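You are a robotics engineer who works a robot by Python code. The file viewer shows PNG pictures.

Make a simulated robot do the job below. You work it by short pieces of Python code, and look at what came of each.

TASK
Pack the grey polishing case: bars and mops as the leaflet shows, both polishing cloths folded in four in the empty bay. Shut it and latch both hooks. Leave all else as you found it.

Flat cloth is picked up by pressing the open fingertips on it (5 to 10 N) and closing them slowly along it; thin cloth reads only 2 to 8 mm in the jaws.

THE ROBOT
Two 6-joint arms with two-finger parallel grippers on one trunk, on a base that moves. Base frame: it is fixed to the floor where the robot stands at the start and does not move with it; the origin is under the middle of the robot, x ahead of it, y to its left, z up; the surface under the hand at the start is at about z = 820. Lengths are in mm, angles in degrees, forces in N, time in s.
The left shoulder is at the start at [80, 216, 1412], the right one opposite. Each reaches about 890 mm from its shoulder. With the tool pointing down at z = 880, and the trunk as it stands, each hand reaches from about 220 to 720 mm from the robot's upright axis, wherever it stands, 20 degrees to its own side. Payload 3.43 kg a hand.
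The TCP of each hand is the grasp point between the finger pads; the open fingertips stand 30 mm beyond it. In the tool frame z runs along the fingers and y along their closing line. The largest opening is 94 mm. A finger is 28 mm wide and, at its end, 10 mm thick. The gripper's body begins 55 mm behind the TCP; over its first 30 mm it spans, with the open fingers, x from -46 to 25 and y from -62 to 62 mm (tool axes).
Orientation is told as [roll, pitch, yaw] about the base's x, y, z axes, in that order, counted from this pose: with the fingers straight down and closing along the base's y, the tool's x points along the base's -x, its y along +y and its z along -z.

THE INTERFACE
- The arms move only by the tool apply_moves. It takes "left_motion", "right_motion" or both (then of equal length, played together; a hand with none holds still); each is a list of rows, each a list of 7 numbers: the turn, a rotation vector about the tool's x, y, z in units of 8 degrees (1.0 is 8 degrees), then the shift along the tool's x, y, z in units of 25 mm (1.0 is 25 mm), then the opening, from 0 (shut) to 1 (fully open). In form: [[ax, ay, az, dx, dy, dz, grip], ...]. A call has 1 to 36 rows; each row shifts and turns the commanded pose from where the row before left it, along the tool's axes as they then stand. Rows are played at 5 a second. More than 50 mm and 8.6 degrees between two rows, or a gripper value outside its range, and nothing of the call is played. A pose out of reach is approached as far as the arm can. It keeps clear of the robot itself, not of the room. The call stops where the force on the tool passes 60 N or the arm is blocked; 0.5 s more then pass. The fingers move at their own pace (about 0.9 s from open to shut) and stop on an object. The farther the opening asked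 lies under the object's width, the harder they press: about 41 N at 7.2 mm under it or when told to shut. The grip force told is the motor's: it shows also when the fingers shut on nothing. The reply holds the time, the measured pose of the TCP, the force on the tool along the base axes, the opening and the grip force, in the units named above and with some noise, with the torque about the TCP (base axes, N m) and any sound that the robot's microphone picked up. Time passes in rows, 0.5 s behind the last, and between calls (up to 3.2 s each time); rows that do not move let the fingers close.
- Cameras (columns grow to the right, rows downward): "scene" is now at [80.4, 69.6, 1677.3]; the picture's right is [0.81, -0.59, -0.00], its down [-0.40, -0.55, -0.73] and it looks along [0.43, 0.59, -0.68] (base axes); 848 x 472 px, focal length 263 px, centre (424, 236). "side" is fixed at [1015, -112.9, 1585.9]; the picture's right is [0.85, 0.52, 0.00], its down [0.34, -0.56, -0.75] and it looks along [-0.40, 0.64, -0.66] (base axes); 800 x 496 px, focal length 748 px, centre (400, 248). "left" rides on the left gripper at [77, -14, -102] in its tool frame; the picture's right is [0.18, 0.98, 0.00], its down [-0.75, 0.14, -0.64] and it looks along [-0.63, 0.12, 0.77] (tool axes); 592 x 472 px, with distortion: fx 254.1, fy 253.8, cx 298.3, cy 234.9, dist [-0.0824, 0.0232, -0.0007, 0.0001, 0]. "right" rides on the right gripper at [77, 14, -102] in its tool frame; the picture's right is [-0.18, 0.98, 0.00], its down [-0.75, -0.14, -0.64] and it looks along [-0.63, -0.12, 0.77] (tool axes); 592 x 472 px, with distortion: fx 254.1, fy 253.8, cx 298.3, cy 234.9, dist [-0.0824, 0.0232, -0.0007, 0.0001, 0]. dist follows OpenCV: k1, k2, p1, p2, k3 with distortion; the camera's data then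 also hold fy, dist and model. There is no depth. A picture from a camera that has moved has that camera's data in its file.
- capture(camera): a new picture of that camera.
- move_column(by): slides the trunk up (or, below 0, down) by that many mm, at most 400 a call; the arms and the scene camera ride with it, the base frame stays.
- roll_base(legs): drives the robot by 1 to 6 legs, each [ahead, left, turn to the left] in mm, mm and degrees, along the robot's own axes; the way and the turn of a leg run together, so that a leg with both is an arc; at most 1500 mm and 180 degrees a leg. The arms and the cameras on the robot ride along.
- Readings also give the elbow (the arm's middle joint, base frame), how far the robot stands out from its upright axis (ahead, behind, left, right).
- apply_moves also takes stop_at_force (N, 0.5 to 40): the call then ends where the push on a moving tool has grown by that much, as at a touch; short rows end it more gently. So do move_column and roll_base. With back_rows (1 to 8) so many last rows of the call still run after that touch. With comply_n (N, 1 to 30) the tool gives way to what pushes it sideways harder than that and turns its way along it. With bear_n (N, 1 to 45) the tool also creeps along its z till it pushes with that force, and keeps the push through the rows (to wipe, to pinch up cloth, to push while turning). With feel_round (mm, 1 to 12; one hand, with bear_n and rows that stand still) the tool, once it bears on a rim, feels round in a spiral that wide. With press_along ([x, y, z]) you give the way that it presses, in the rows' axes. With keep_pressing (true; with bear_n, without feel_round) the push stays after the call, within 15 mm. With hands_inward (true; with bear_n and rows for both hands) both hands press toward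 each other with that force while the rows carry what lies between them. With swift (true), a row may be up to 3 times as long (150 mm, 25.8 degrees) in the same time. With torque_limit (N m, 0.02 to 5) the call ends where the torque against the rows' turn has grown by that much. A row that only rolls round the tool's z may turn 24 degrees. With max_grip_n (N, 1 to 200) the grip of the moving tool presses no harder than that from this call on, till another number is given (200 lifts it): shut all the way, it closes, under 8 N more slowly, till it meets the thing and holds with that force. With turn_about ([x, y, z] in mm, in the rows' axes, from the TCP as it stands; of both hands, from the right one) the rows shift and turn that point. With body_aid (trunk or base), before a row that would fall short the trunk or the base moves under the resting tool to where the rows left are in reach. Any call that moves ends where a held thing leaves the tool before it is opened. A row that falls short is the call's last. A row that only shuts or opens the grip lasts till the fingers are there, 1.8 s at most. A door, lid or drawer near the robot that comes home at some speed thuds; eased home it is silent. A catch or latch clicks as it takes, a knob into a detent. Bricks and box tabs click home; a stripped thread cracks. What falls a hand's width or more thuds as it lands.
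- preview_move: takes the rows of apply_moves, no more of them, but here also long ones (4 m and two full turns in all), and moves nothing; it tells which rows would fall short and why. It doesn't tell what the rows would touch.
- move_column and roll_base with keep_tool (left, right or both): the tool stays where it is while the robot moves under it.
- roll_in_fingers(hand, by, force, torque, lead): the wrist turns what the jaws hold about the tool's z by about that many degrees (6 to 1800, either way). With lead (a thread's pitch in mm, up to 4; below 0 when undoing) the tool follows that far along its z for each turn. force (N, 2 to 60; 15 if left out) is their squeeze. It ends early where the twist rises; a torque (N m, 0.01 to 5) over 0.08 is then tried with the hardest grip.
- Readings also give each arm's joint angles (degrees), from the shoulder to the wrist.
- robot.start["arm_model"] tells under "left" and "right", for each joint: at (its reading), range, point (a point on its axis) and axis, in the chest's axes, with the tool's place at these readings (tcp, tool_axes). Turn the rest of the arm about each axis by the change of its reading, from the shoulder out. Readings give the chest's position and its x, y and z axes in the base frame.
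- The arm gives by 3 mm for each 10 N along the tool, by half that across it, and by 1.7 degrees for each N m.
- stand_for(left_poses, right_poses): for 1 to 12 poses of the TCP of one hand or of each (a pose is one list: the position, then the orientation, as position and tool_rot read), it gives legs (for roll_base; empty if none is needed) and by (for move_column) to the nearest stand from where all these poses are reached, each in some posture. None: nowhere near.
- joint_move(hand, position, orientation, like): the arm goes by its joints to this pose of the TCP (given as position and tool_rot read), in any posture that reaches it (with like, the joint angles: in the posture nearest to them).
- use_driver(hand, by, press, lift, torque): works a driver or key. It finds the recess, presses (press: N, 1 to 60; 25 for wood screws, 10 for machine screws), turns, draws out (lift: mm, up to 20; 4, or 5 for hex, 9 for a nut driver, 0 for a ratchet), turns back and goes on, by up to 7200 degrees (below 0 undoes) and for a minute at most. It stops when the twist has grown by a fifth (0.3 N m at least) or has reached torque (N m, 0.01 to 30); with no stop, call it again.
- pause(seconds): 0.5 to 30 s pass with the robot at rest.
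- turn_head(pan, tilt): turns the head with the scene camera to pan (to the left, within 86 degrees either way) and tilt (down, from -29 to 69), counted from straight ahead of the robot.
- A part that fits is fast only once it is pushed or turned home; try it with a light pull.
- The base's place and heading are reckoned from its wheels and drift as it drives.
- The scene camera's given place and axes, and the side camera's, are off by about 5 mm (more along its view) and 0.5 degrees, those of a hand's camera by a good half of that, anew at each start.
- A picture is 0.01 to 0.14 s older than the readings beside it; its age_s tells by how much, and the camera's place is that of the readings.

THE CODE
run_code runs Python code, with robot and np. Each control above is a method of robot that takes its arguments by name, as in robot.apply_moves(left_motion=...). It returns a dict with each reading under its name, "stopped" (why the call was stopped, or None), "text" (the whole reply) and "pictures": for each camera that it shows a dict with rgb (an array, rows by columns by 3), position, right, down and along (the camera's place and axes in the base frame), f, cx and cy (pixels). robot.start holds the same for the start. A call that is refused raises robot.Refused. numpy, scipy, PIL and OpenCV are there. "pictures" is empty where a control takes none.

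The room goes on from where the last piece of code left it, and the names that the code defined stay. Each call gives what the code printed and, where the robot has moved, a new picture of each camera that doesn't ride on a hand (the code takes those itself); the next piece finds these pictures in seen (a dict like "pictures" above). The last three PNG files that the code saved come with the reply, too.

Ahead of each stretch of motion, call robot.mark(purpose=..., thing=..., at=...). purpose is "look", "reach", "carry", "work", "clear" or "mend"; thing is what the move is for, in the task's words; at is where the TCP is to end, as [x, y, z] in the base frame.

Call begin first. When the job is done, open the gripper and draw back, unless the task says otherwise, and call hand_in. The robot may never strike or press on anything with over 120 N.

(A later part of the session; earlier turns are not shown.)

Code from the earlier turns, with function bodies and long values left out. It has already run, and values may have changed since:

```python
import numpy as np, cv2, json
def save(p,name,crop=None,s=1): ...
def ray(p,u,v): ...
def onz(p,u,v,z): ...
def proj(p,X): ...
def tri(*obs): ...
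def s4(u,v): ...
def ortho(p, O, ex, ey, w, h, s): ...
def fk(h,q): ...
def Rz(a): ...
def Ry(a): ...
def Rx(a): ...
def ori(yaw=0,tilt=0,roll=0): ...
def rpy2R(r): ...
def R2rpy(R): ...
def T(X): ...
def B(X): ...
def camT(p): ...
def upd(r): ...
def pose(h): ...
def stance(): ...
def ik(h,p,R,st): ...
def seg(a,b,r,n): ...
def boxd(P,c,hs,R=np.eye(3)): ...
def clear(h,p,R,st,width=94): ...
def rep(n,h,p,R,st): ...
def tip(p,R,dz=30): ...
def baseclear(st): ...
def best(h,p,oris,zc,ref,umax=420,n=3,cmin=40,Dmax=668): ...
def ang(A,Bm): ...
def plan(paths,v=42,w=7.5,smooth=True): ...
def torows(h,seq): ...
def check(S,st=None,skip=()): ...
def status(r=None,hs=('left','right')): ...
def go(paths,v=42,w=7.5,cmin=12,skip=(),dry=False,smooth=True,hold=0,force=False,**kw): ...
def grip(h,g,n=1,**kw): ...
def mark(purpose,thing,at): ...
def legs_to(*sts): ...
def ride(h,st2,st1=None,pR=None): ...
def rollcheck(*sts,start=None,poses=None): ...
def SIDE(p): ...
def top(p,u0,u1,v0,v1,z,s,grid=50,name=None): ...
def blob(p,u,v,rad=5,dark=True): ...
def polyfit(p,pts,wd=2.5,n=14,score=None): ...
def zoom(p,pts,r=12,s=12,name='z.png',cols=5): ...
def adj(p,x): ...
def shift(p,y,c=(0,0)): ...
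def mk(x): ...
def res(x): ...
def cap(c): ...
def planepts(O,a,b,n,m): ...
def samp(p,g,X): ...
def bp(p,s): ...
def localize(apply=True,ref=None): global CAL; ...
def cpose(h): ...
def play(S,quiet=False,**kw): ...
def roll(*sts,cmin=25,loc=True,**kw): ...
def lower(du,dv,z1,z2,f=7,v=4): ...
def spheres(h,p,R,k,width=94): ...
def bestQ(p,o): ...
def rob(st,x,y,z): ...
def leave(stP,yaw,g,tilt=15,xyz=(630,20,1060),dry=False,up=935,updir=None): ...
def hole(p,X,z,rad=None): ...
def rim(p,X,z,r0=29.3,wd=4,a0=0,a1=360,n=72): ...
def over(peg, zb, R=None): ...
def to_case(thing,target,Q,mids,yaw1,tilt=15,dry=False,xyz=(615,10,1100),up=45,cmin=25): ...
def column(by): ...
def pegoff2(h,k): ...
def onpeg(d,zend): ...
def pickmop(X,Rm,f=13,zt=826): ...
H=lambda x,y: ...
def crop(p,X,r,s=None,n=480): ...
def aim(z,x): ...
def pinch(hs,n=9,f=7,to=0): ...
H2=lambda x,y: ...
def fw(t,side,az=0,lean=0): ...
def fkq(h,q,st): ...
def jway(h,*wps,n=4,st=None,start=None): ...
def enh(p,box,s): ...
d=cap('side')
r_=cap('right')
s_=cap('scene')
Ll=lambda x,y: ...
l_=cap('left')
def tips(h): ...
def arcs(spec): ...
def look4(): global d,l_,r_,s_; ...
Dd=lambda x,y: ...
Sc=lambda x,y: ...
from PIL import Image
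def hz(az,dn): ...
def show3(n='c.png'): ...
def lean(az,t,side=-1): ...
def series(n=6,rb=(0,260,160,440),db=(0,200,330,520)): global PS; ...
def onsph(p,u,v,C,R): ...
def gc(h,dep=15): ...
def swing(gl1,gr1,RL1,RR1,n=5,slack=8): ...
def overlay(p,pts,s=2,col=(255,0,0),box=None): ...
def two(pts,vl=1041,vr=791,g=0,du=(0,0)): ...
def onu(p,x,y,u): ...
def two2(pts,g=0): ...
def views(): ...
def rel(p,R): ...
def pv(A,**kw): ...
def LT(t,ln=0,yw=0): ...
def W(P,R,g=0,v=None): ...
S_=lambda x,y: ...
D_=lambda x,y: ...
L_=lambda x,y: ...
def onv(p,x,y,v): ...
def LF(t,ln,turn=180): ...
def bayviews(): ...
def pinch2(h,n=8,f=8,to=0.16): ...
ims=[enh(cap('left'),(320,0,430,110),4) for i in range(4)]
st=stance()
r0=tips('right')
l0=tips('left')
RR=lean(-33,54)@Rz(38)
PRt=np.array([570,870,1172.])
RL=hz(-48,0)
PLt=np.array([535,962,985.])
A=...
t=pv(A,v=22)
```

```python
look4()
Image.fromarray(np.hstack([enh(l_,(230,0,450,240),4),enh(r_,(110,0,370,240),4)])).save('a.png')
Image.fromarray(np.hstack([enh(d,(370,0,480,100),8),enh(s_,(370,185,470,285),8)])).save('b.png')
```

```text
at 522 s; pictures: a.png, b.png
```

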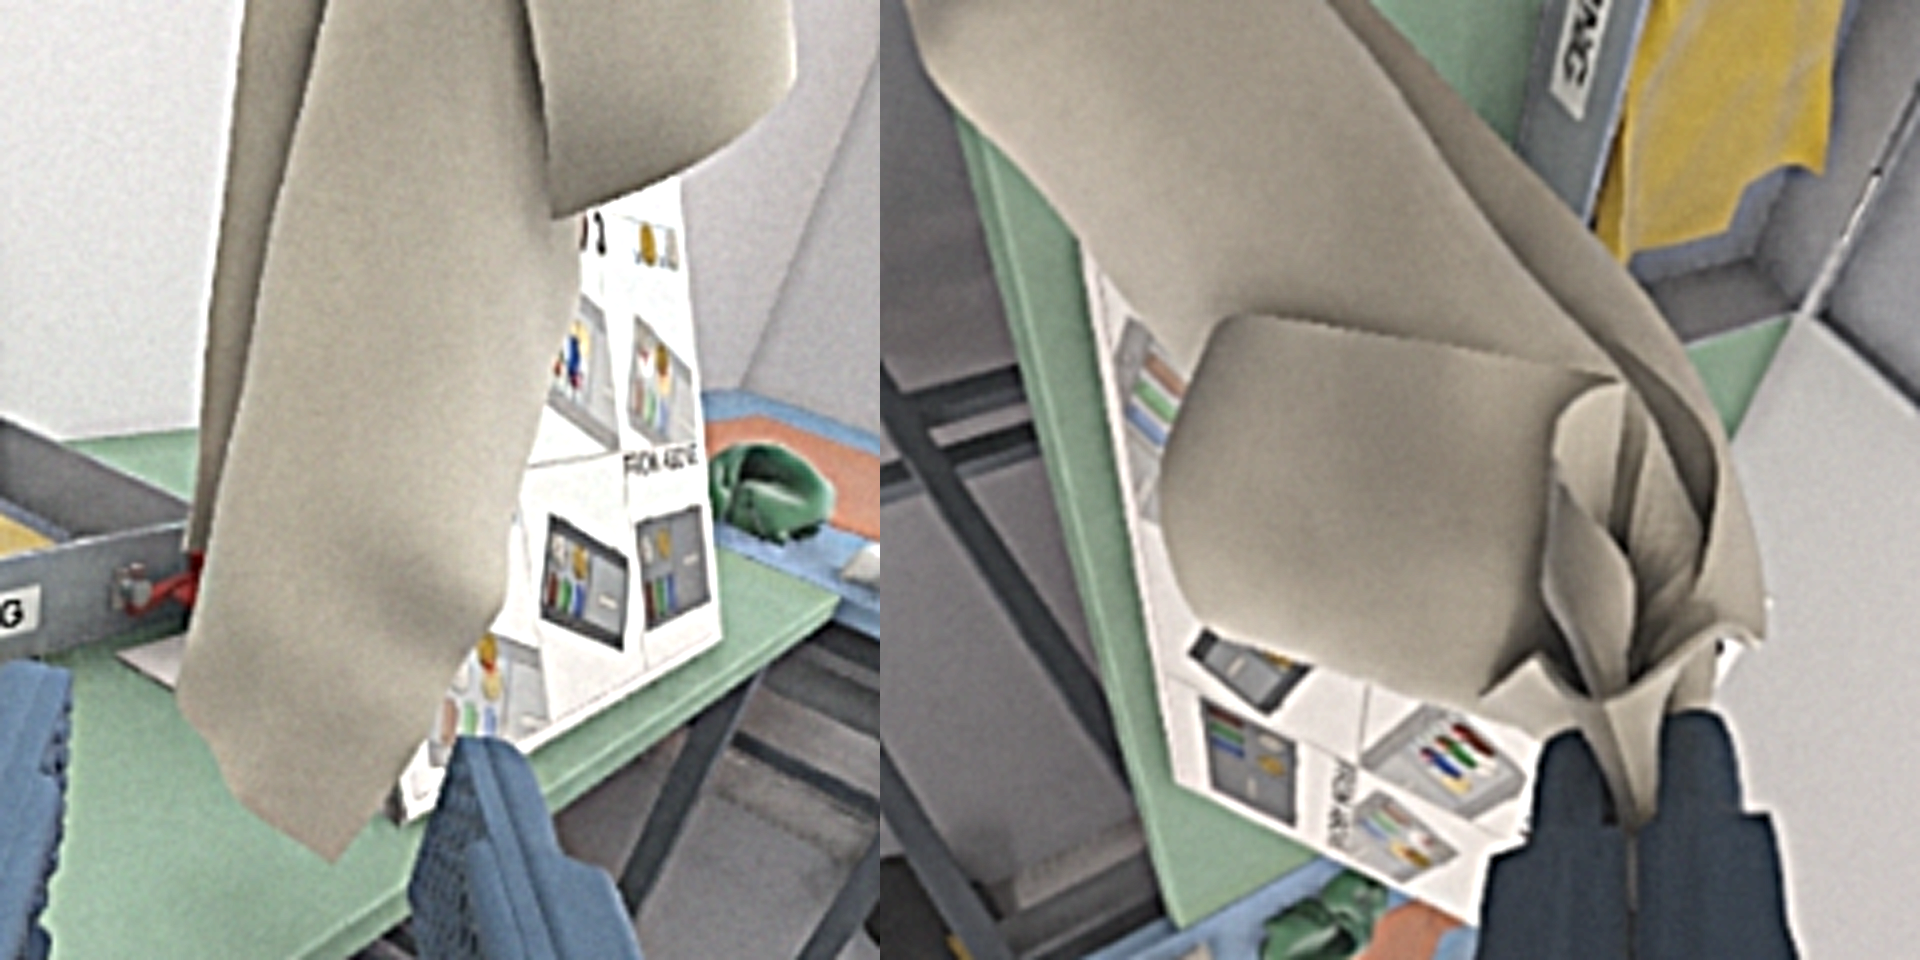

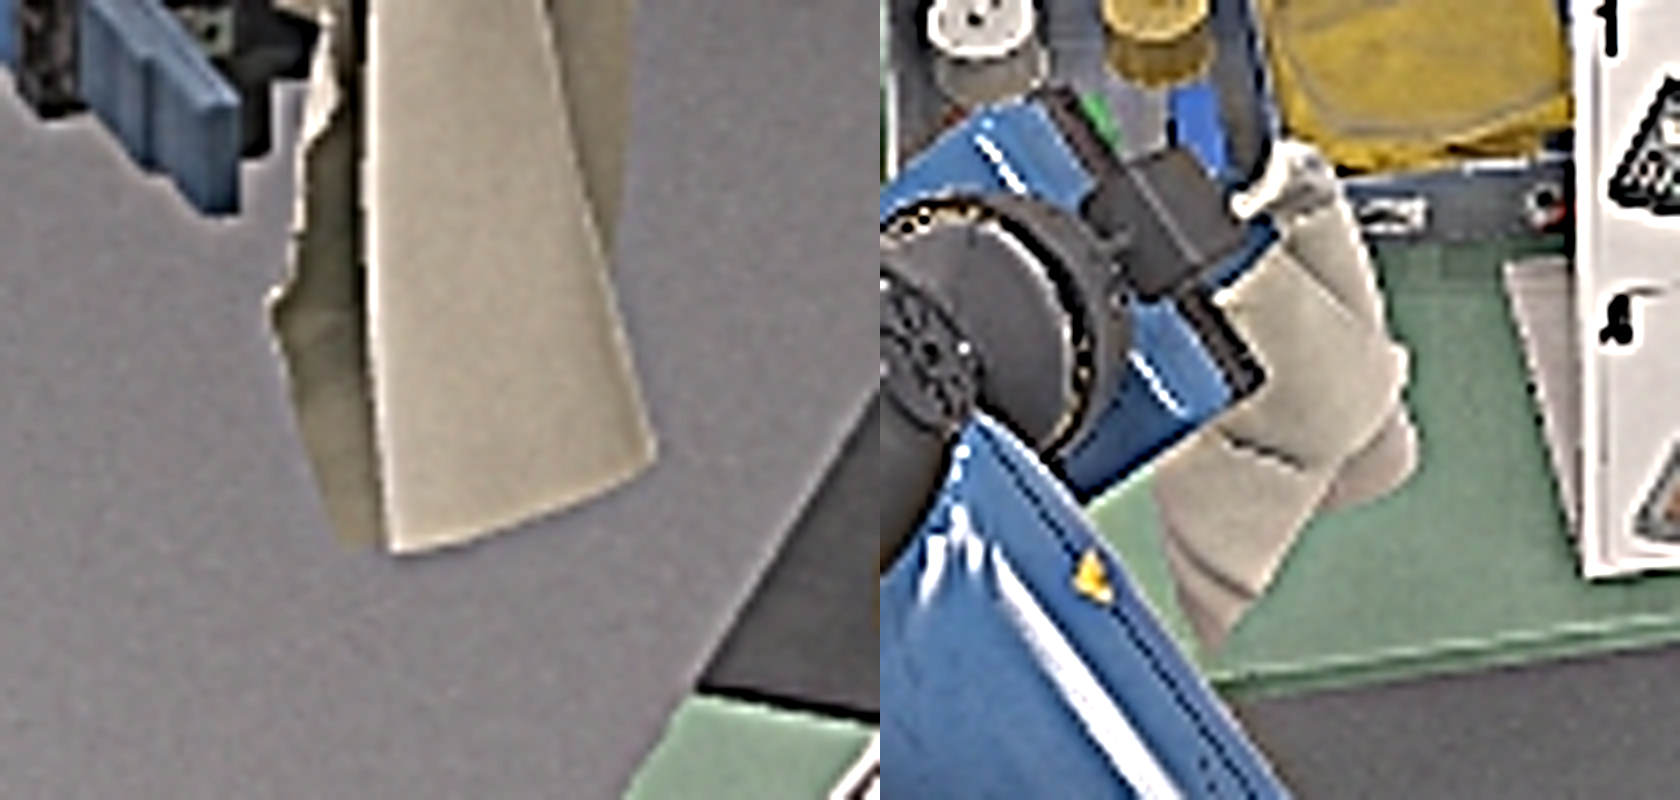

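```python
print('F corner',tri((d,451.5,56.5),(l_,277.2,137.6)))
print('F fold',tri((d,418.6,68.6),(s_,370+(1415-880)/8,185+465/8)))
print('lowest',tri((l_,312.9,215.4),(s_,411.2,266),(d,413.3,68)))
print('main left',tri((l_,230+180/4,700/4),(r_,110+(1340-880)/4,0)), 'main right',tri((l_,230+502/4,605/4),(d,370+272/8,303/8),(s_,370+(1258-880)/8,185+595/8)))
print('third',tri((l_,230+555/4,217/4),(r_,110+(1245-880)/4,315/4)))
print(tips('right'),tips('left'))
```

```text
F corner (array([641.5, 871.1, 968.5]), [0.49842562598344264, 0.4984256259833804])
F fold (array([605.1, 801.1, 973.2]), [0.11297777652697354, 0.11297777652718653])
lowest (array([563.4, 889.8, 922. ]), [0.48708263987121614, 0.5815343168589568, 0.9605185829908143])
main left (array([711.2, 797.4, 874.4]), [6.412850189522146, 6.412850189522143]) main right (array([549.7, 871. , 988.3]), [1.856321462976425, 2.682765524779607, 3.5499340710199676])
third (array([ 573.1,  858. , 1058.9]), [1.928047358659603, 1.9280473586595441])
[ 570.  870. 1172.] [535. 962. 985.]
at 522 s; pictures: none, as the robot has not moved
```

```python
RR=lean(-33,54)@Rz(12);PRt=np.array([570,865,1172.])
RL=hz(-50,0);PLt=np.array([540,992,985.])
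r0=tips('right');l0=tips('left')
A=arcs({'right':([r0+(PRt-r0)*f for f in (.5,1)],RR,0),'left':([l0+(PLt-l0)*f for f in (.5,1)],RL,0.55)})
go(A,dry=True,v=12,w=4);t=pv(A,v=12,w=4);print(t)
if t.startswith('every'):
    mark('reach','cream polishing cloth, first corner',A['left'][-1][0])
    go(A,v=12,w=4)
    robot.pause(seconds=1.5)
    look4()
    Image.fromarray(np.hstack([enh(l_,(190,0,410,240),4),enh(r_,(160,0,420,240),4)])).save('a.png')
    Image.fromarray(np.hstack([enh(d,(370,0,480,100),8),enh(s_,(370,185,470,285),8)])).save('b.png')
```

```text
check {'right': {'rows': 9, 'clear': (272, 'leaflet', 8), 'D': 415, 'bad': []}, 'left': {'rows': 9, 'clear': (292, 'leaflet', 0), 'D': 508, 'bad': []}, 'arms': 116}
every row is in reach
right [ 549.   878.  1189.4] [ 16.  -52.3 -53.2] w 5.3 g 26.6 F [ 1.9 -1.8 -3.6]
left [ 520.3 1014.   985.3] [-44.9  89.9  85.2] w 51.6 g 0.0 F [-1.5 -1.6  5.3]
t 524.3 stopped None stance [  40.8  908.2    0.4 1412.3]
  > left joints allow a turn about the tool's z of: [250.0, -80.0]
  > right joints allow a turn about the tool's z of: [110.0, -220.0]
  > stops so far: 1
at 526 s; pictures: scene, side, a.png, b.png
```

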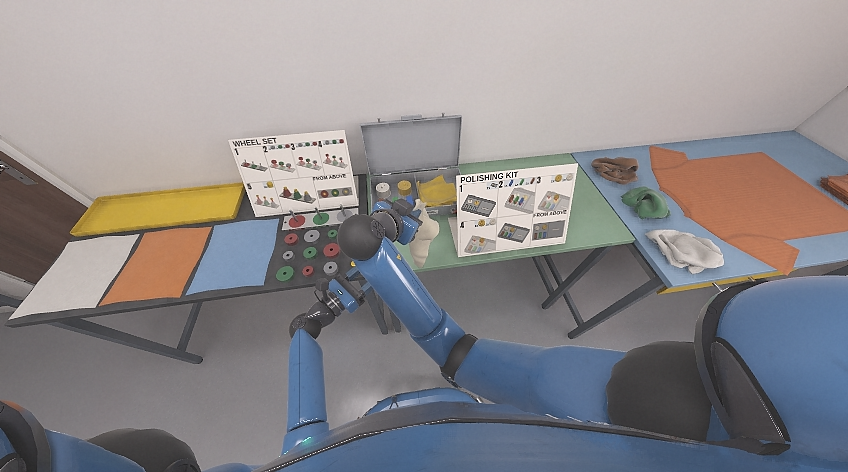

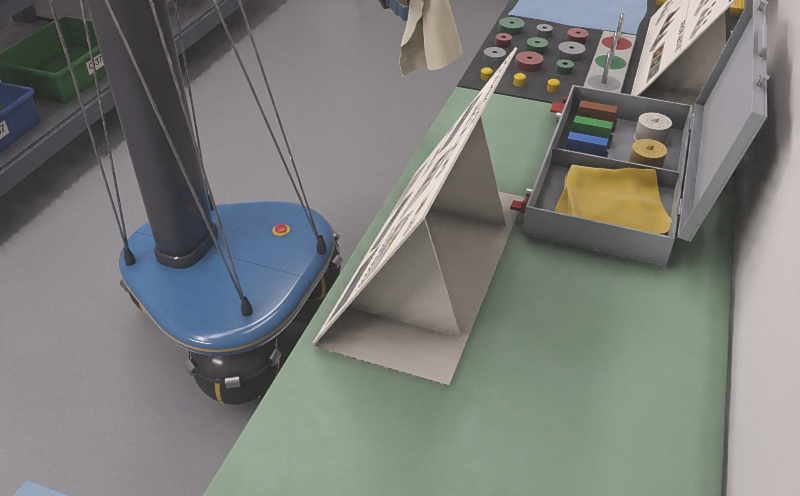

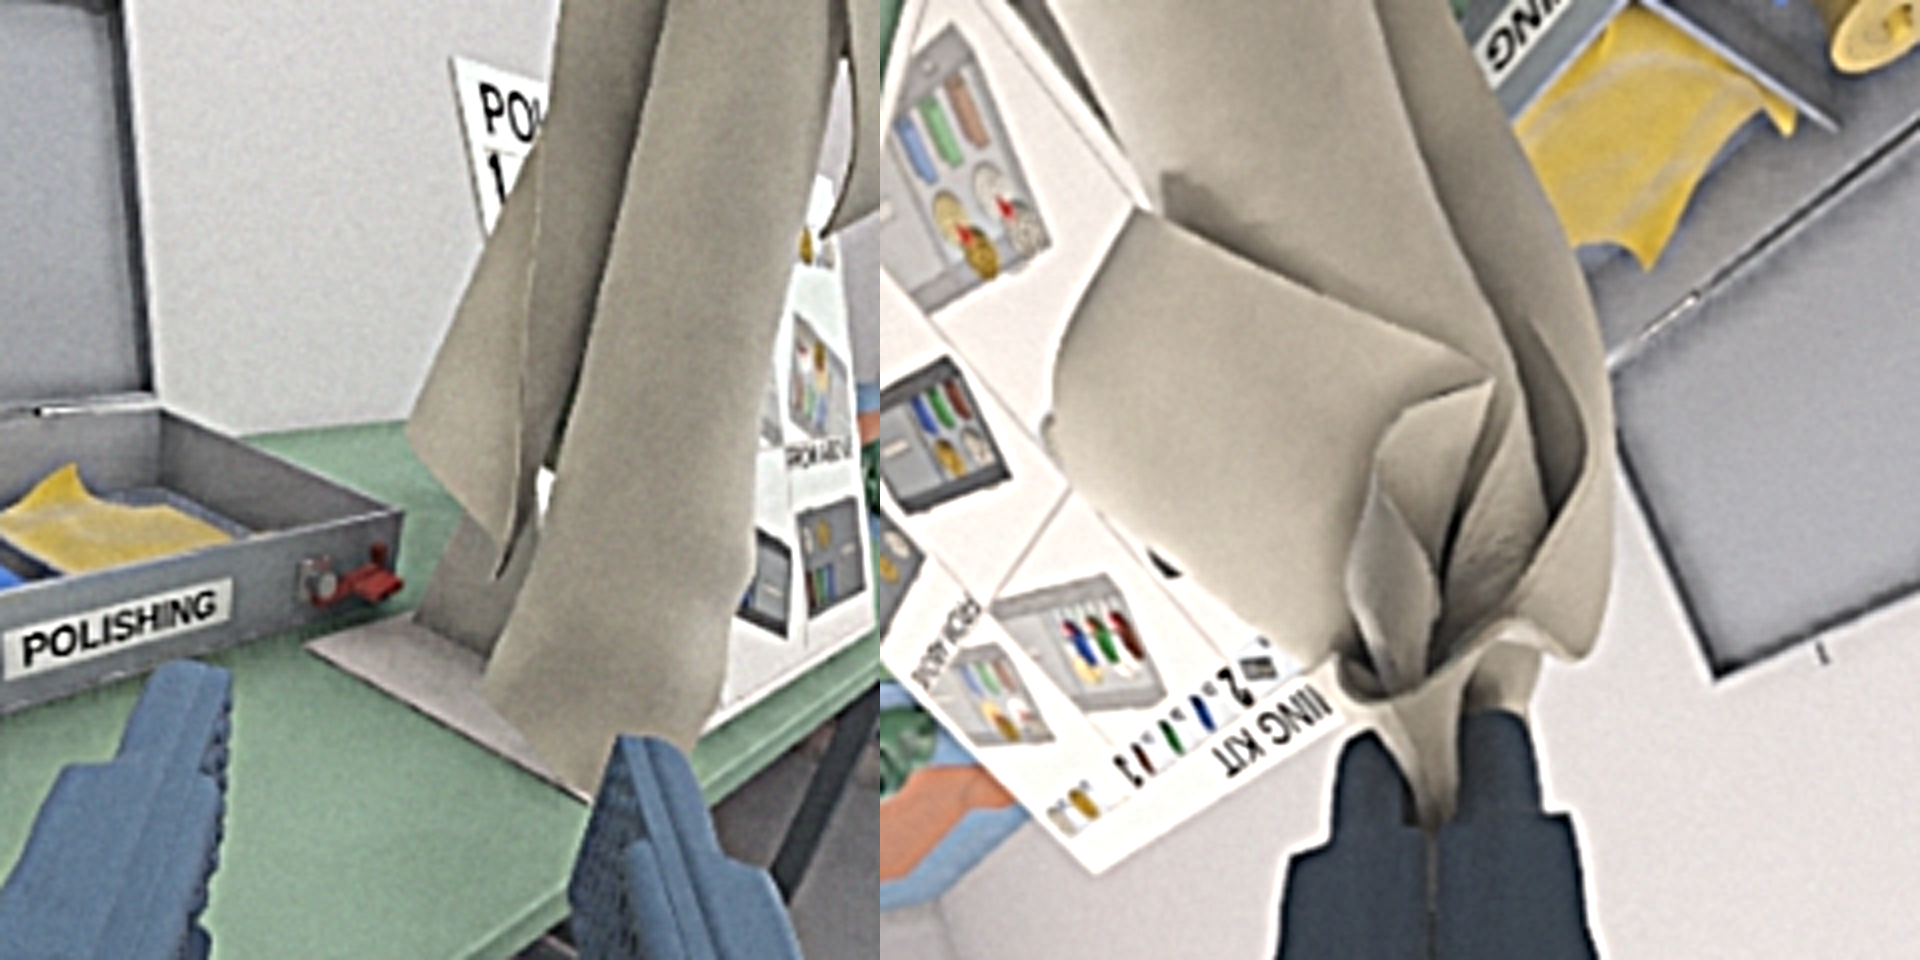

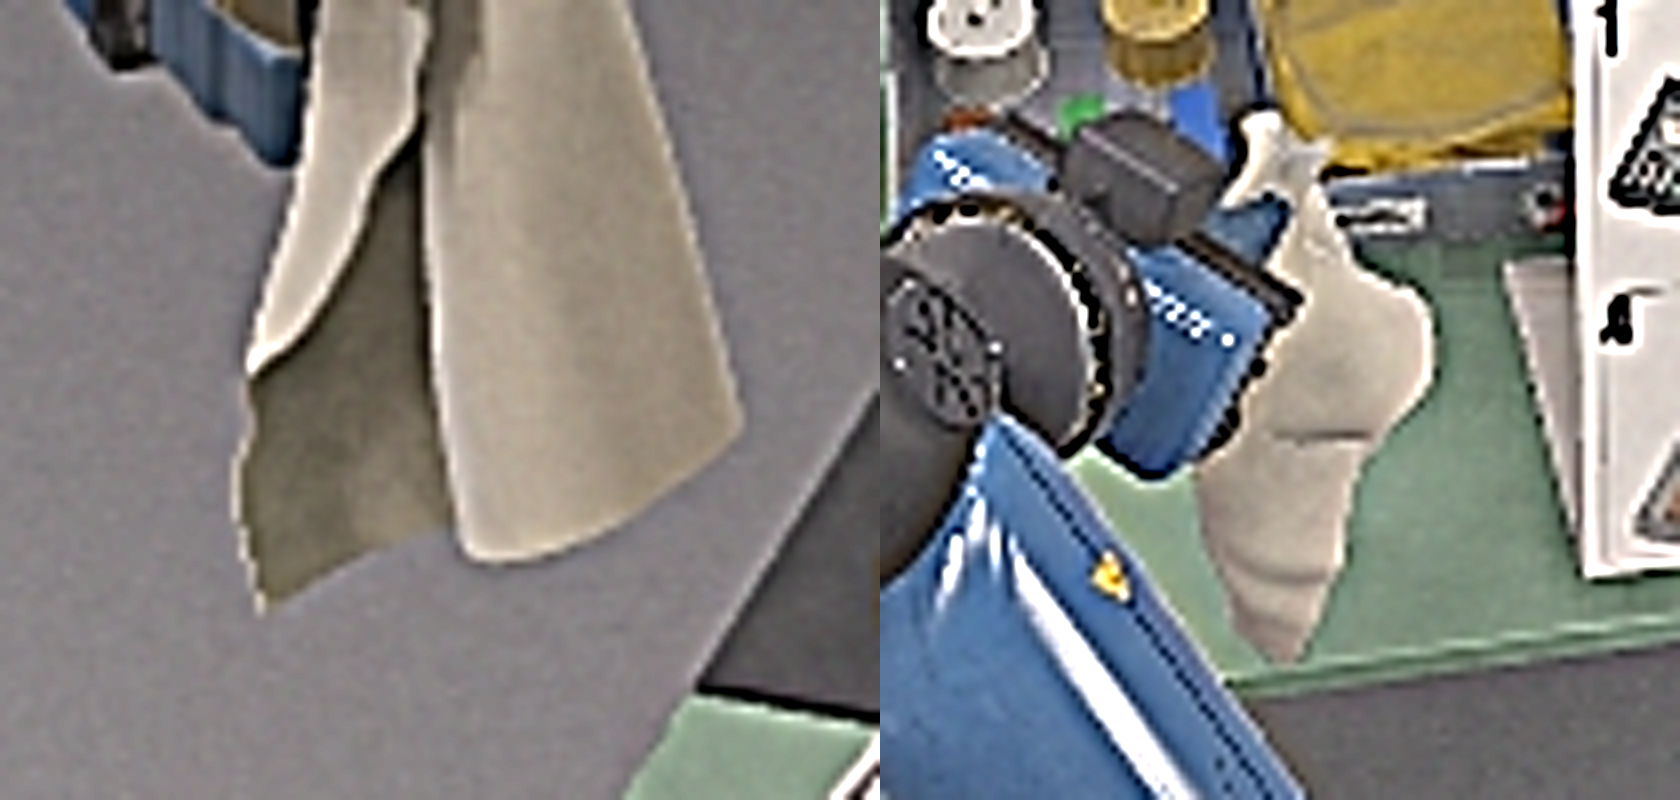

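```python
F,e=tri((l_,291.6,109.6),(d,462.3,52.1));print('fold',F,e)
for z in (960,968,976): print(z,onz(l_,313.9,144.1,z))
print(onsph(l_,313.9,144.1,F,63),onsph(l_,313.9,144.1,tips('right'),208))
print('lowest',tri((s_,370+(1290-880)/8,185+660/8),(d,370+262/8,612/8)))
l1=l_
```

```text
fold [664.9 855.8 988.3] [0.427980994913177, 0.42798099491321323]
960 [626.8 851.2 960. ]
968 [614.3 870.7 968. ]
976 [601.8 890.2 976. ]
[array([609., 879., 971.]), array([652., 813., 944.])] [array([ 529., 1004., 1023.]), array([613., 872., 969.])]
lowest (array([554.9, 858.2, 919.4]), [0.24337426662540734, 0.243374266625529])
at 526 s; pictures: none, as the robot has not moved
```

```python
def edge(p1,pts1,p2,a,b):
    o2,d1=ray(p2,*a);_,d2=ray(p2,*b);n=np.cross(d1,d2)
    out=[]
    for q in pts1:
        o,dd=ray(p1,*q);out.append(np.round(o+dd*((o2-o)@n)/(dd@n)))
    return out
Lq=lambda x,y:(190+x/4-.4,y/4-.4);Rq=lambda x,y:(160+(x-880)/4-.4,y/4-.4)
print('main edge',edge(l_,[Lq(668,10),Lq(620,220),Lq(560,450),Lq(520,600),Lq(482,690)],r_,Rq(1372,0),Rq(1440,200)))
print('flap edge',edge(l_,[Lq(556,10),Lq(538,170),Lq(525,350),Lq(515,500),Lq(497,578)],r_,Rq(1450,0),Rq(1530,170)))
print(proj(r_,np.array([[611,875,970.],[585,895,980],[600,875,1060]])))
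Image.fromarray(r_['rgb']).resize((1184,944),Image.LANCZOS).save('a.png')
```

```text
main edge [array([ 600.,  878., 1090.]), array([ 598.,  880., 1054.]), array([ 600.,  879., 1007.]), array([601., 878., 968.]), array([610., 873., 937.])]
flap edge [array([ 622.,  885., 1086.]), array([ 619.,  883., 1059.]), array([ 613.,  882., 1025.]), array([607., 882., 993.]), array([609., 879., 971.])]
[[ 257.1  -91.9]
 [ 242.4 -156.6]
 [ 285.7   23.1]]
at 526 s; pictures: a.png
```

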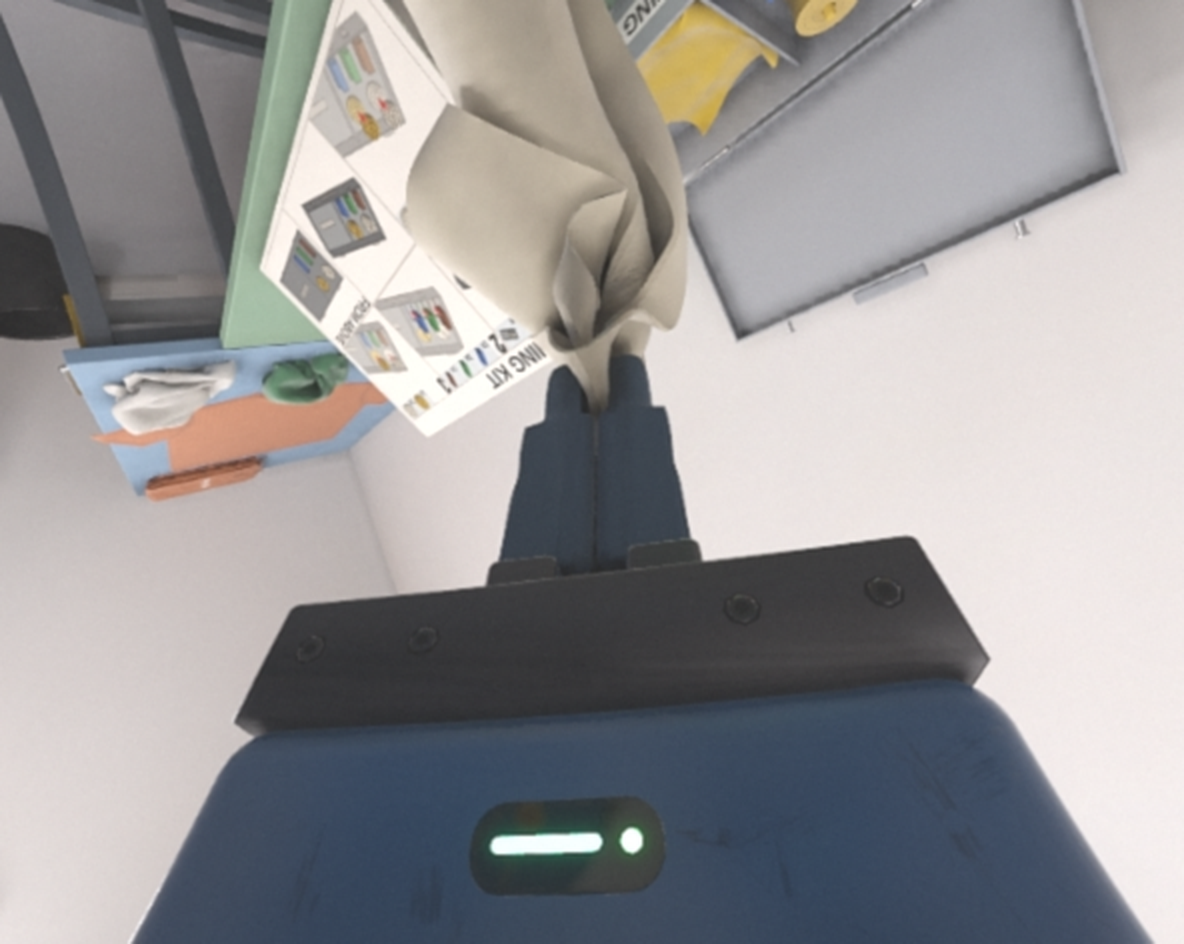

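```python
print('third',tri((l_,*Lq(823,237)),(r_,*Rq(1140,207))))
print('third edge',edge(l_,[Lq(843,5),Lq(850,80),Lq(853,160),Lq(823,237)],r_,Rq(1140,207),Rq(1440,352)))
Image.fromarray(np.hstack([enh(l_,(340,0,470,120),7),enh(s_,(390,190,470,270),11)[:840,:880]])).save('a.png')
Image.fromarray(enh(r_,(180,20,340,190),6)).save('b.png')
```

```text
third (array([ 570.8,  839.7, 1060.3]), [0.7104182023602498, 0.7104182023605011])
third edge [array([ 570.,  869., 1095.]), array([ 567.,  862., 1086.]), array([ 564.,  853., 1074.]), array([ 570.,  840., 1060.])]
at 526 s; pictures: a.png, b.png
```

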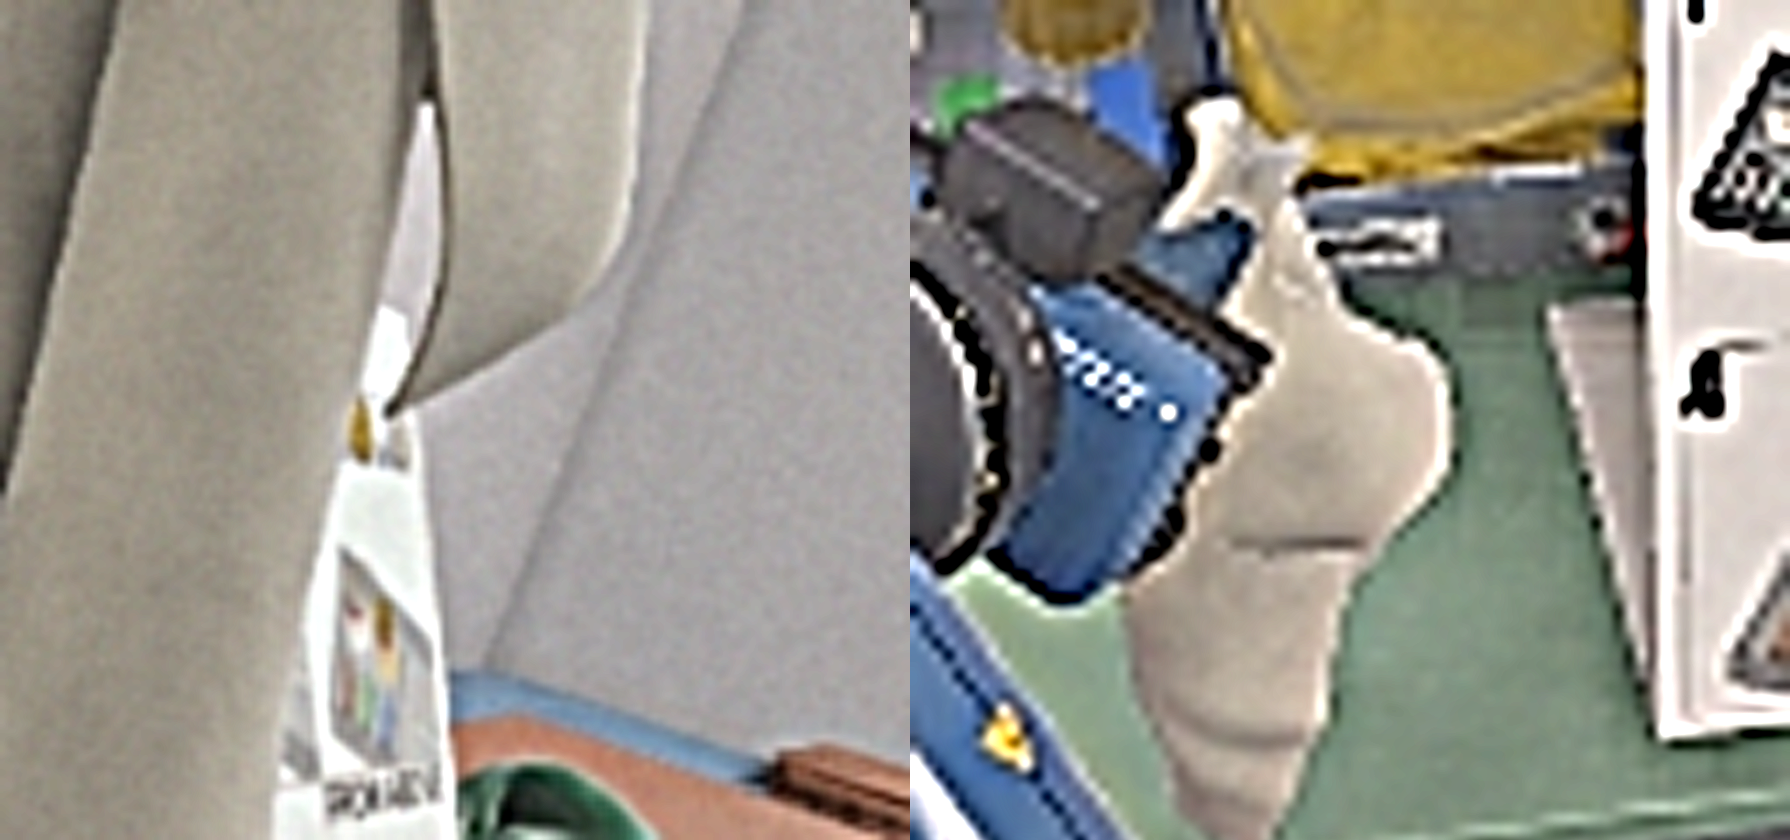

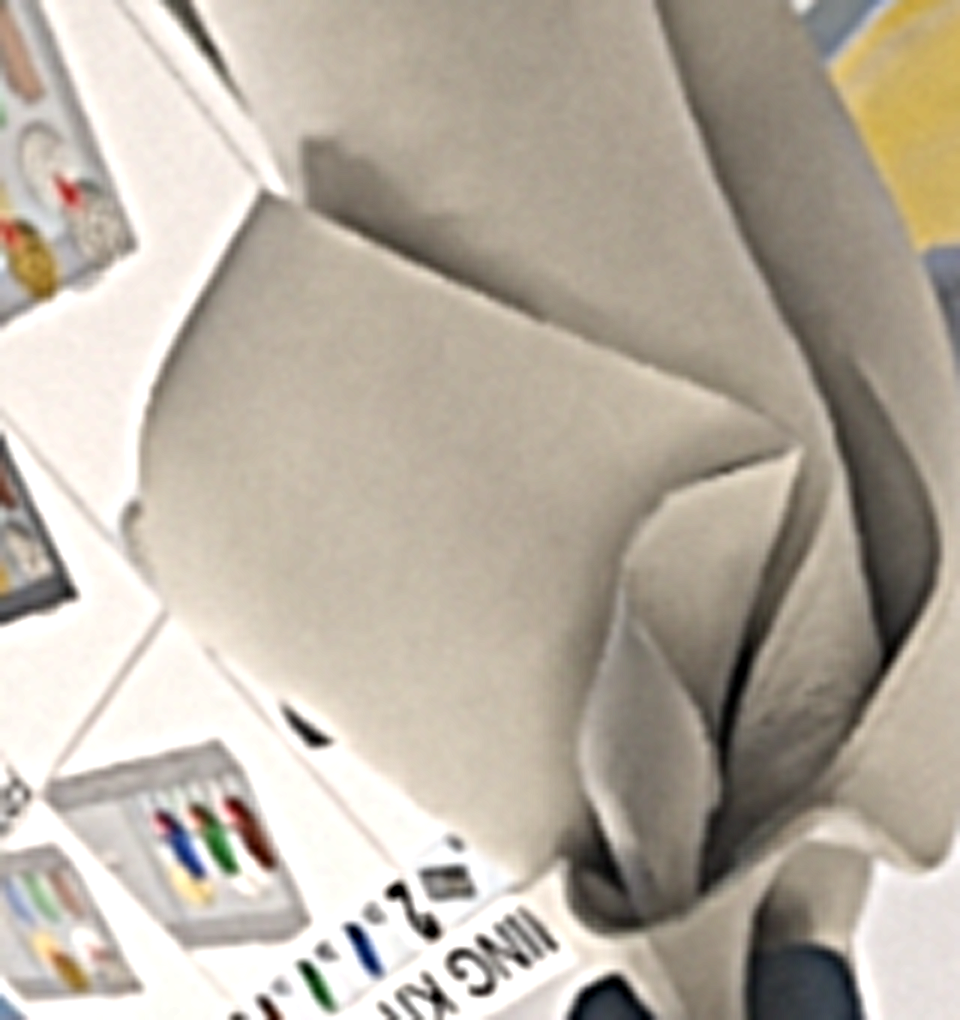

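```python
RL=hz(-50,0);E=np.array([608,881,987.]);fz=RL[:,2];lf=np.array([0.766,0.643,0])
T1=E+15*lf-24*fz
mark('reach','cream polishing cloth, first corner',tip(T1+54*fz,RL))
go({'left':[W(T1-35*fz,RL,0.42,22),W(T1,RL,0.39,12)]})
look4()
Image.fromarray(enh(l_,(190,60,410,290),5)).save('a.png')
Image.fromarray(np.hstack([enh(d,(370,0,480,100),8),enh(s_,(370,185,470,285),8)])).save('b.png')
l2=l_
```

```text
left [584. 931. 987.] [ 111.6   89.9 -118.3] w 38.6 g 0.1 F [-0.7 -1.5  4.7]
t 528.0 stopped None stance [  40.7  908.1    0.4 1412.3]
  > left joints allow a turn about the tool's z of: [250.0, -90.0]
  > stops so far: 1
at 528 s; pictures: scene, side, a.png, b.png
```

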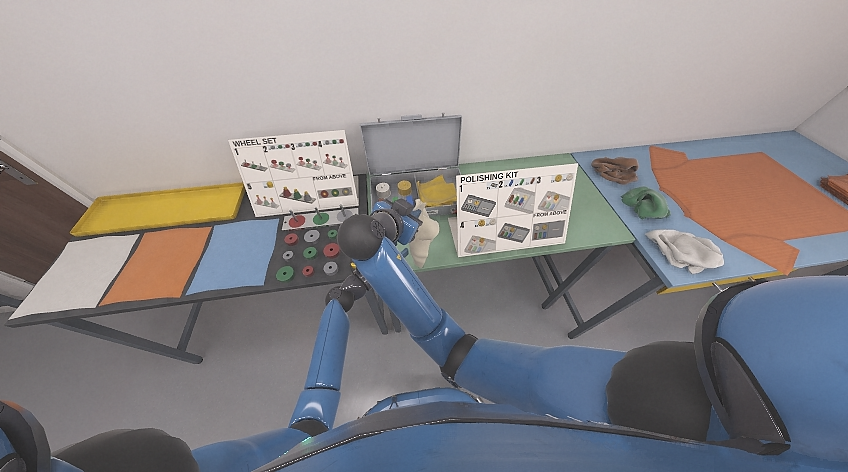

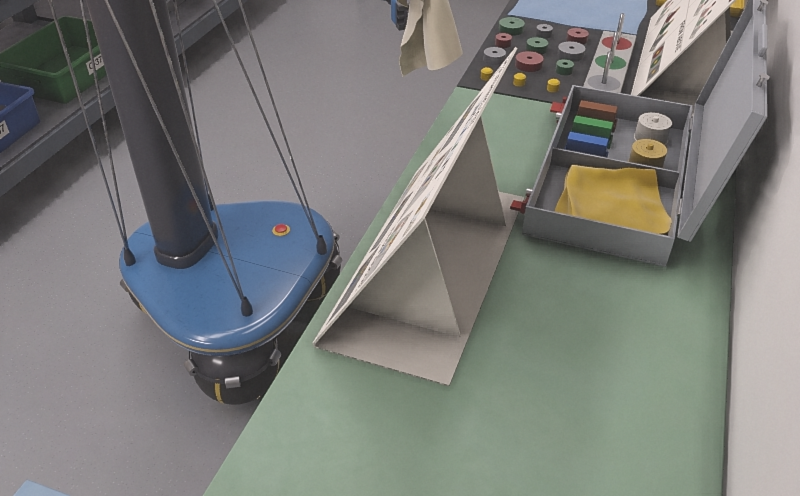

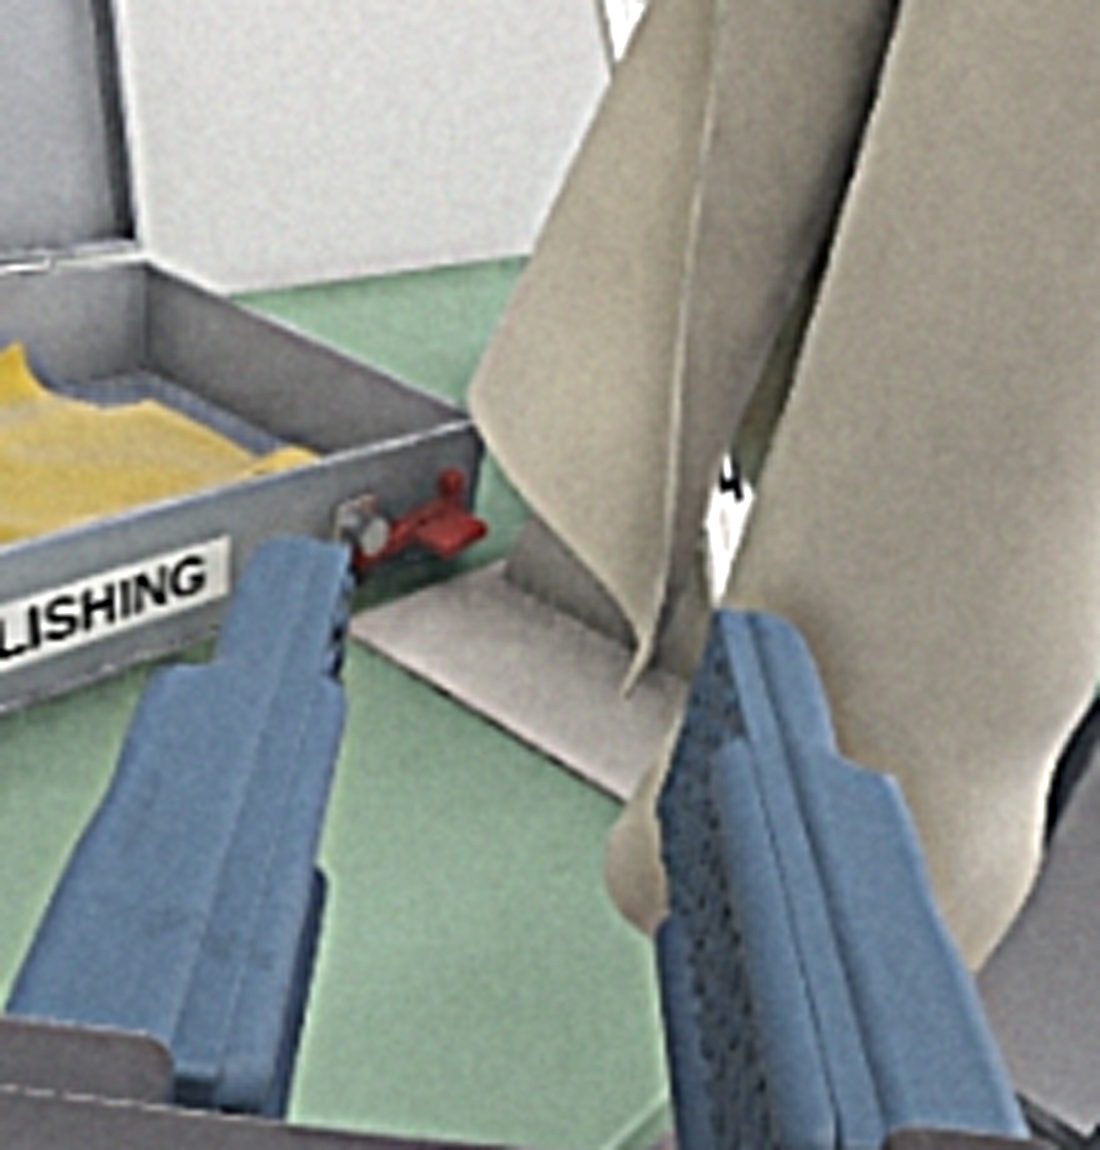

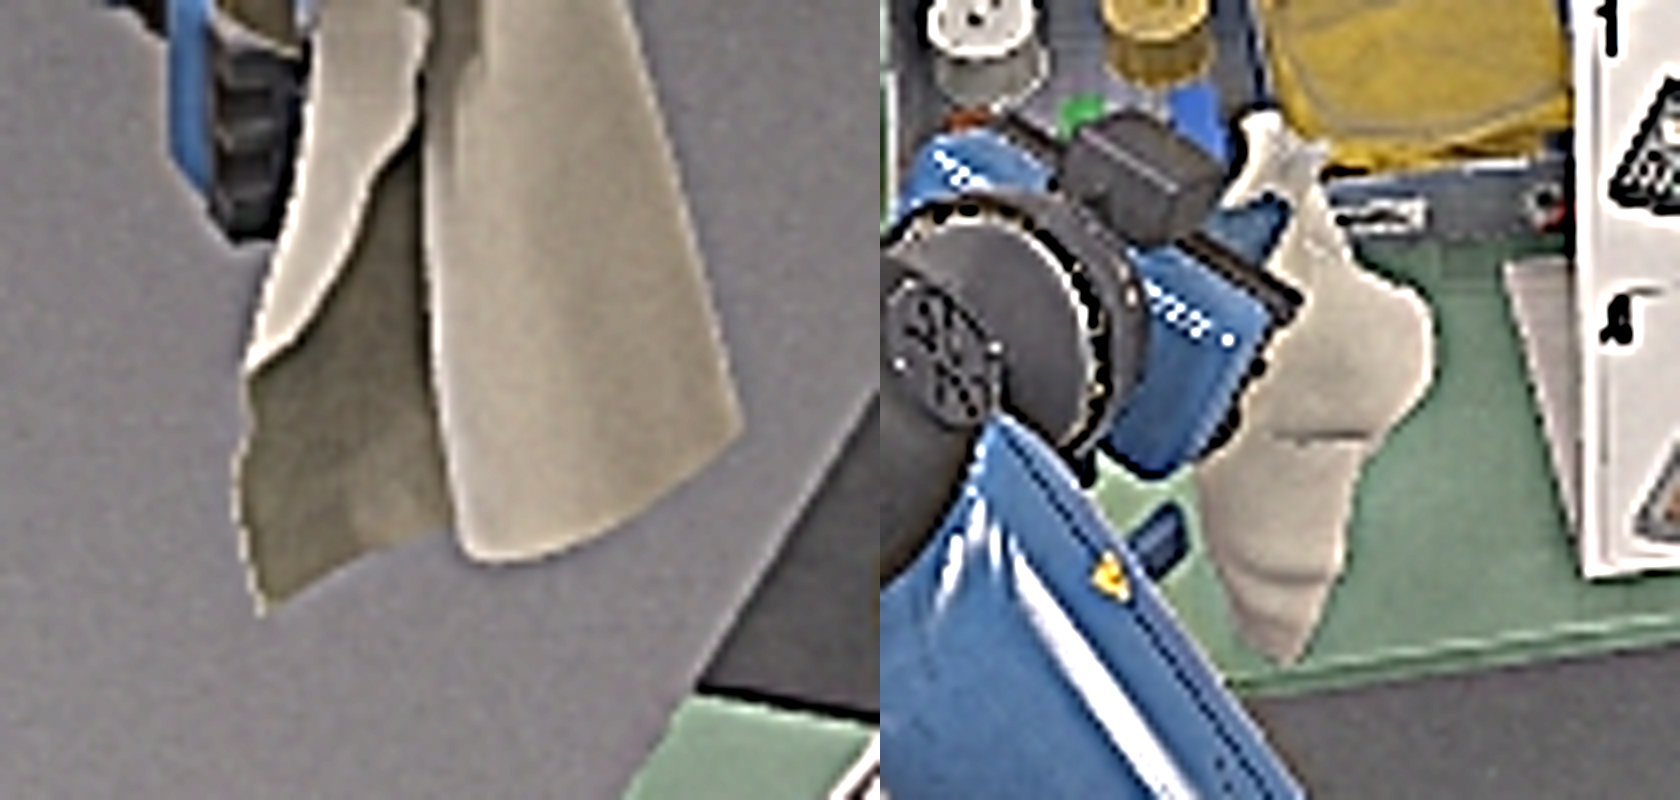

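```python
Q2=lambda x,y:(190+x/5-.4,60+y/5-.4)
X,e=tri((l1,313.9,144.1),(l2,*Q2(624,698)));p,R=pose('left');print(X,e,R.T@(X-p))
def ontool(p_,x,y,zt,h='left'):
    p,R=pose(h);o,dd=ray(p_,x,y);o=R.T@(o-p);dd=R.T@dd;return np.round(o+dd*(zt-o[2])/dd[2],1)
zt=(R.T@(X-p))[2]
for q in [(624,698),(650,640),(668,540),(680,400),(695,220)]: print('edge',ontool(l2,*Q2(*q),zt))
for q in [(722,600),(760,490),(800,370)]: print('lobe',ontool(l2,*Q2(*q),zt-3))
print('finger R',ontool(l2,*Q2(716,610),30),ontool(l2,*Q2(660,800),30),'finger L',ontool(l2,*Q2(350,545),30))
print('fold',R.T@(F-p))
```

```text
[605.9 883.8 973.4] [0.07368860352963946, 0.0736886035296403] [-13.7  13.6  50.2]
edge [-13.7  13.5  50.2]
edge [-4.1 14.9 50.2]
edge [10.5 13.8 50.2]
edge [28.4 10.9 50.2]
edge [48.3  7.5 50.2]
lobe [ 5.  22.2 47.2]
lobe [20.4 22.7 47.2]
lobe [35.4 23.2 47.2]
finger R [11.9 17.5 30. ] [-15.8  17.7  30. ] finger L [ 12.4 -24.7  30. ]
fold [  1.2 -13.5 109.6]
at 528 s; pictures: none, as the robot has not moved
```

```python
p,R=cpose('left')
p1=p+R@np.array([2.5,0.5,24]);p2=p+R@np.array([3,-2,48])
go({'left':[(p1,R,0.39,6),(p2,R,0.39,6)]})
look4()
Image.fromarray(enh(l_,(190,60,410,290),5)).save('a.png')
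Image.fromarray(np.hstack([enh(d,(370,0,480,100),8),enh(s_,(370,185,470,285),8)])).save('b.png')
l3=l_
```

```text
left [616.4 895.9 990.2] [  95.1   89.9 -134.8] w 38.6 g 0.0 F [-1.6 -0.4  4.7]
t 530.4 stopped None stance [  40.7  908.1    0.4 1412.3]
  > left joints allow a turn about the tool's z of: [250.0, -90.0]
  > stops so far: 1
at 532 s; pictures: scene, side, a.png, b.png
```

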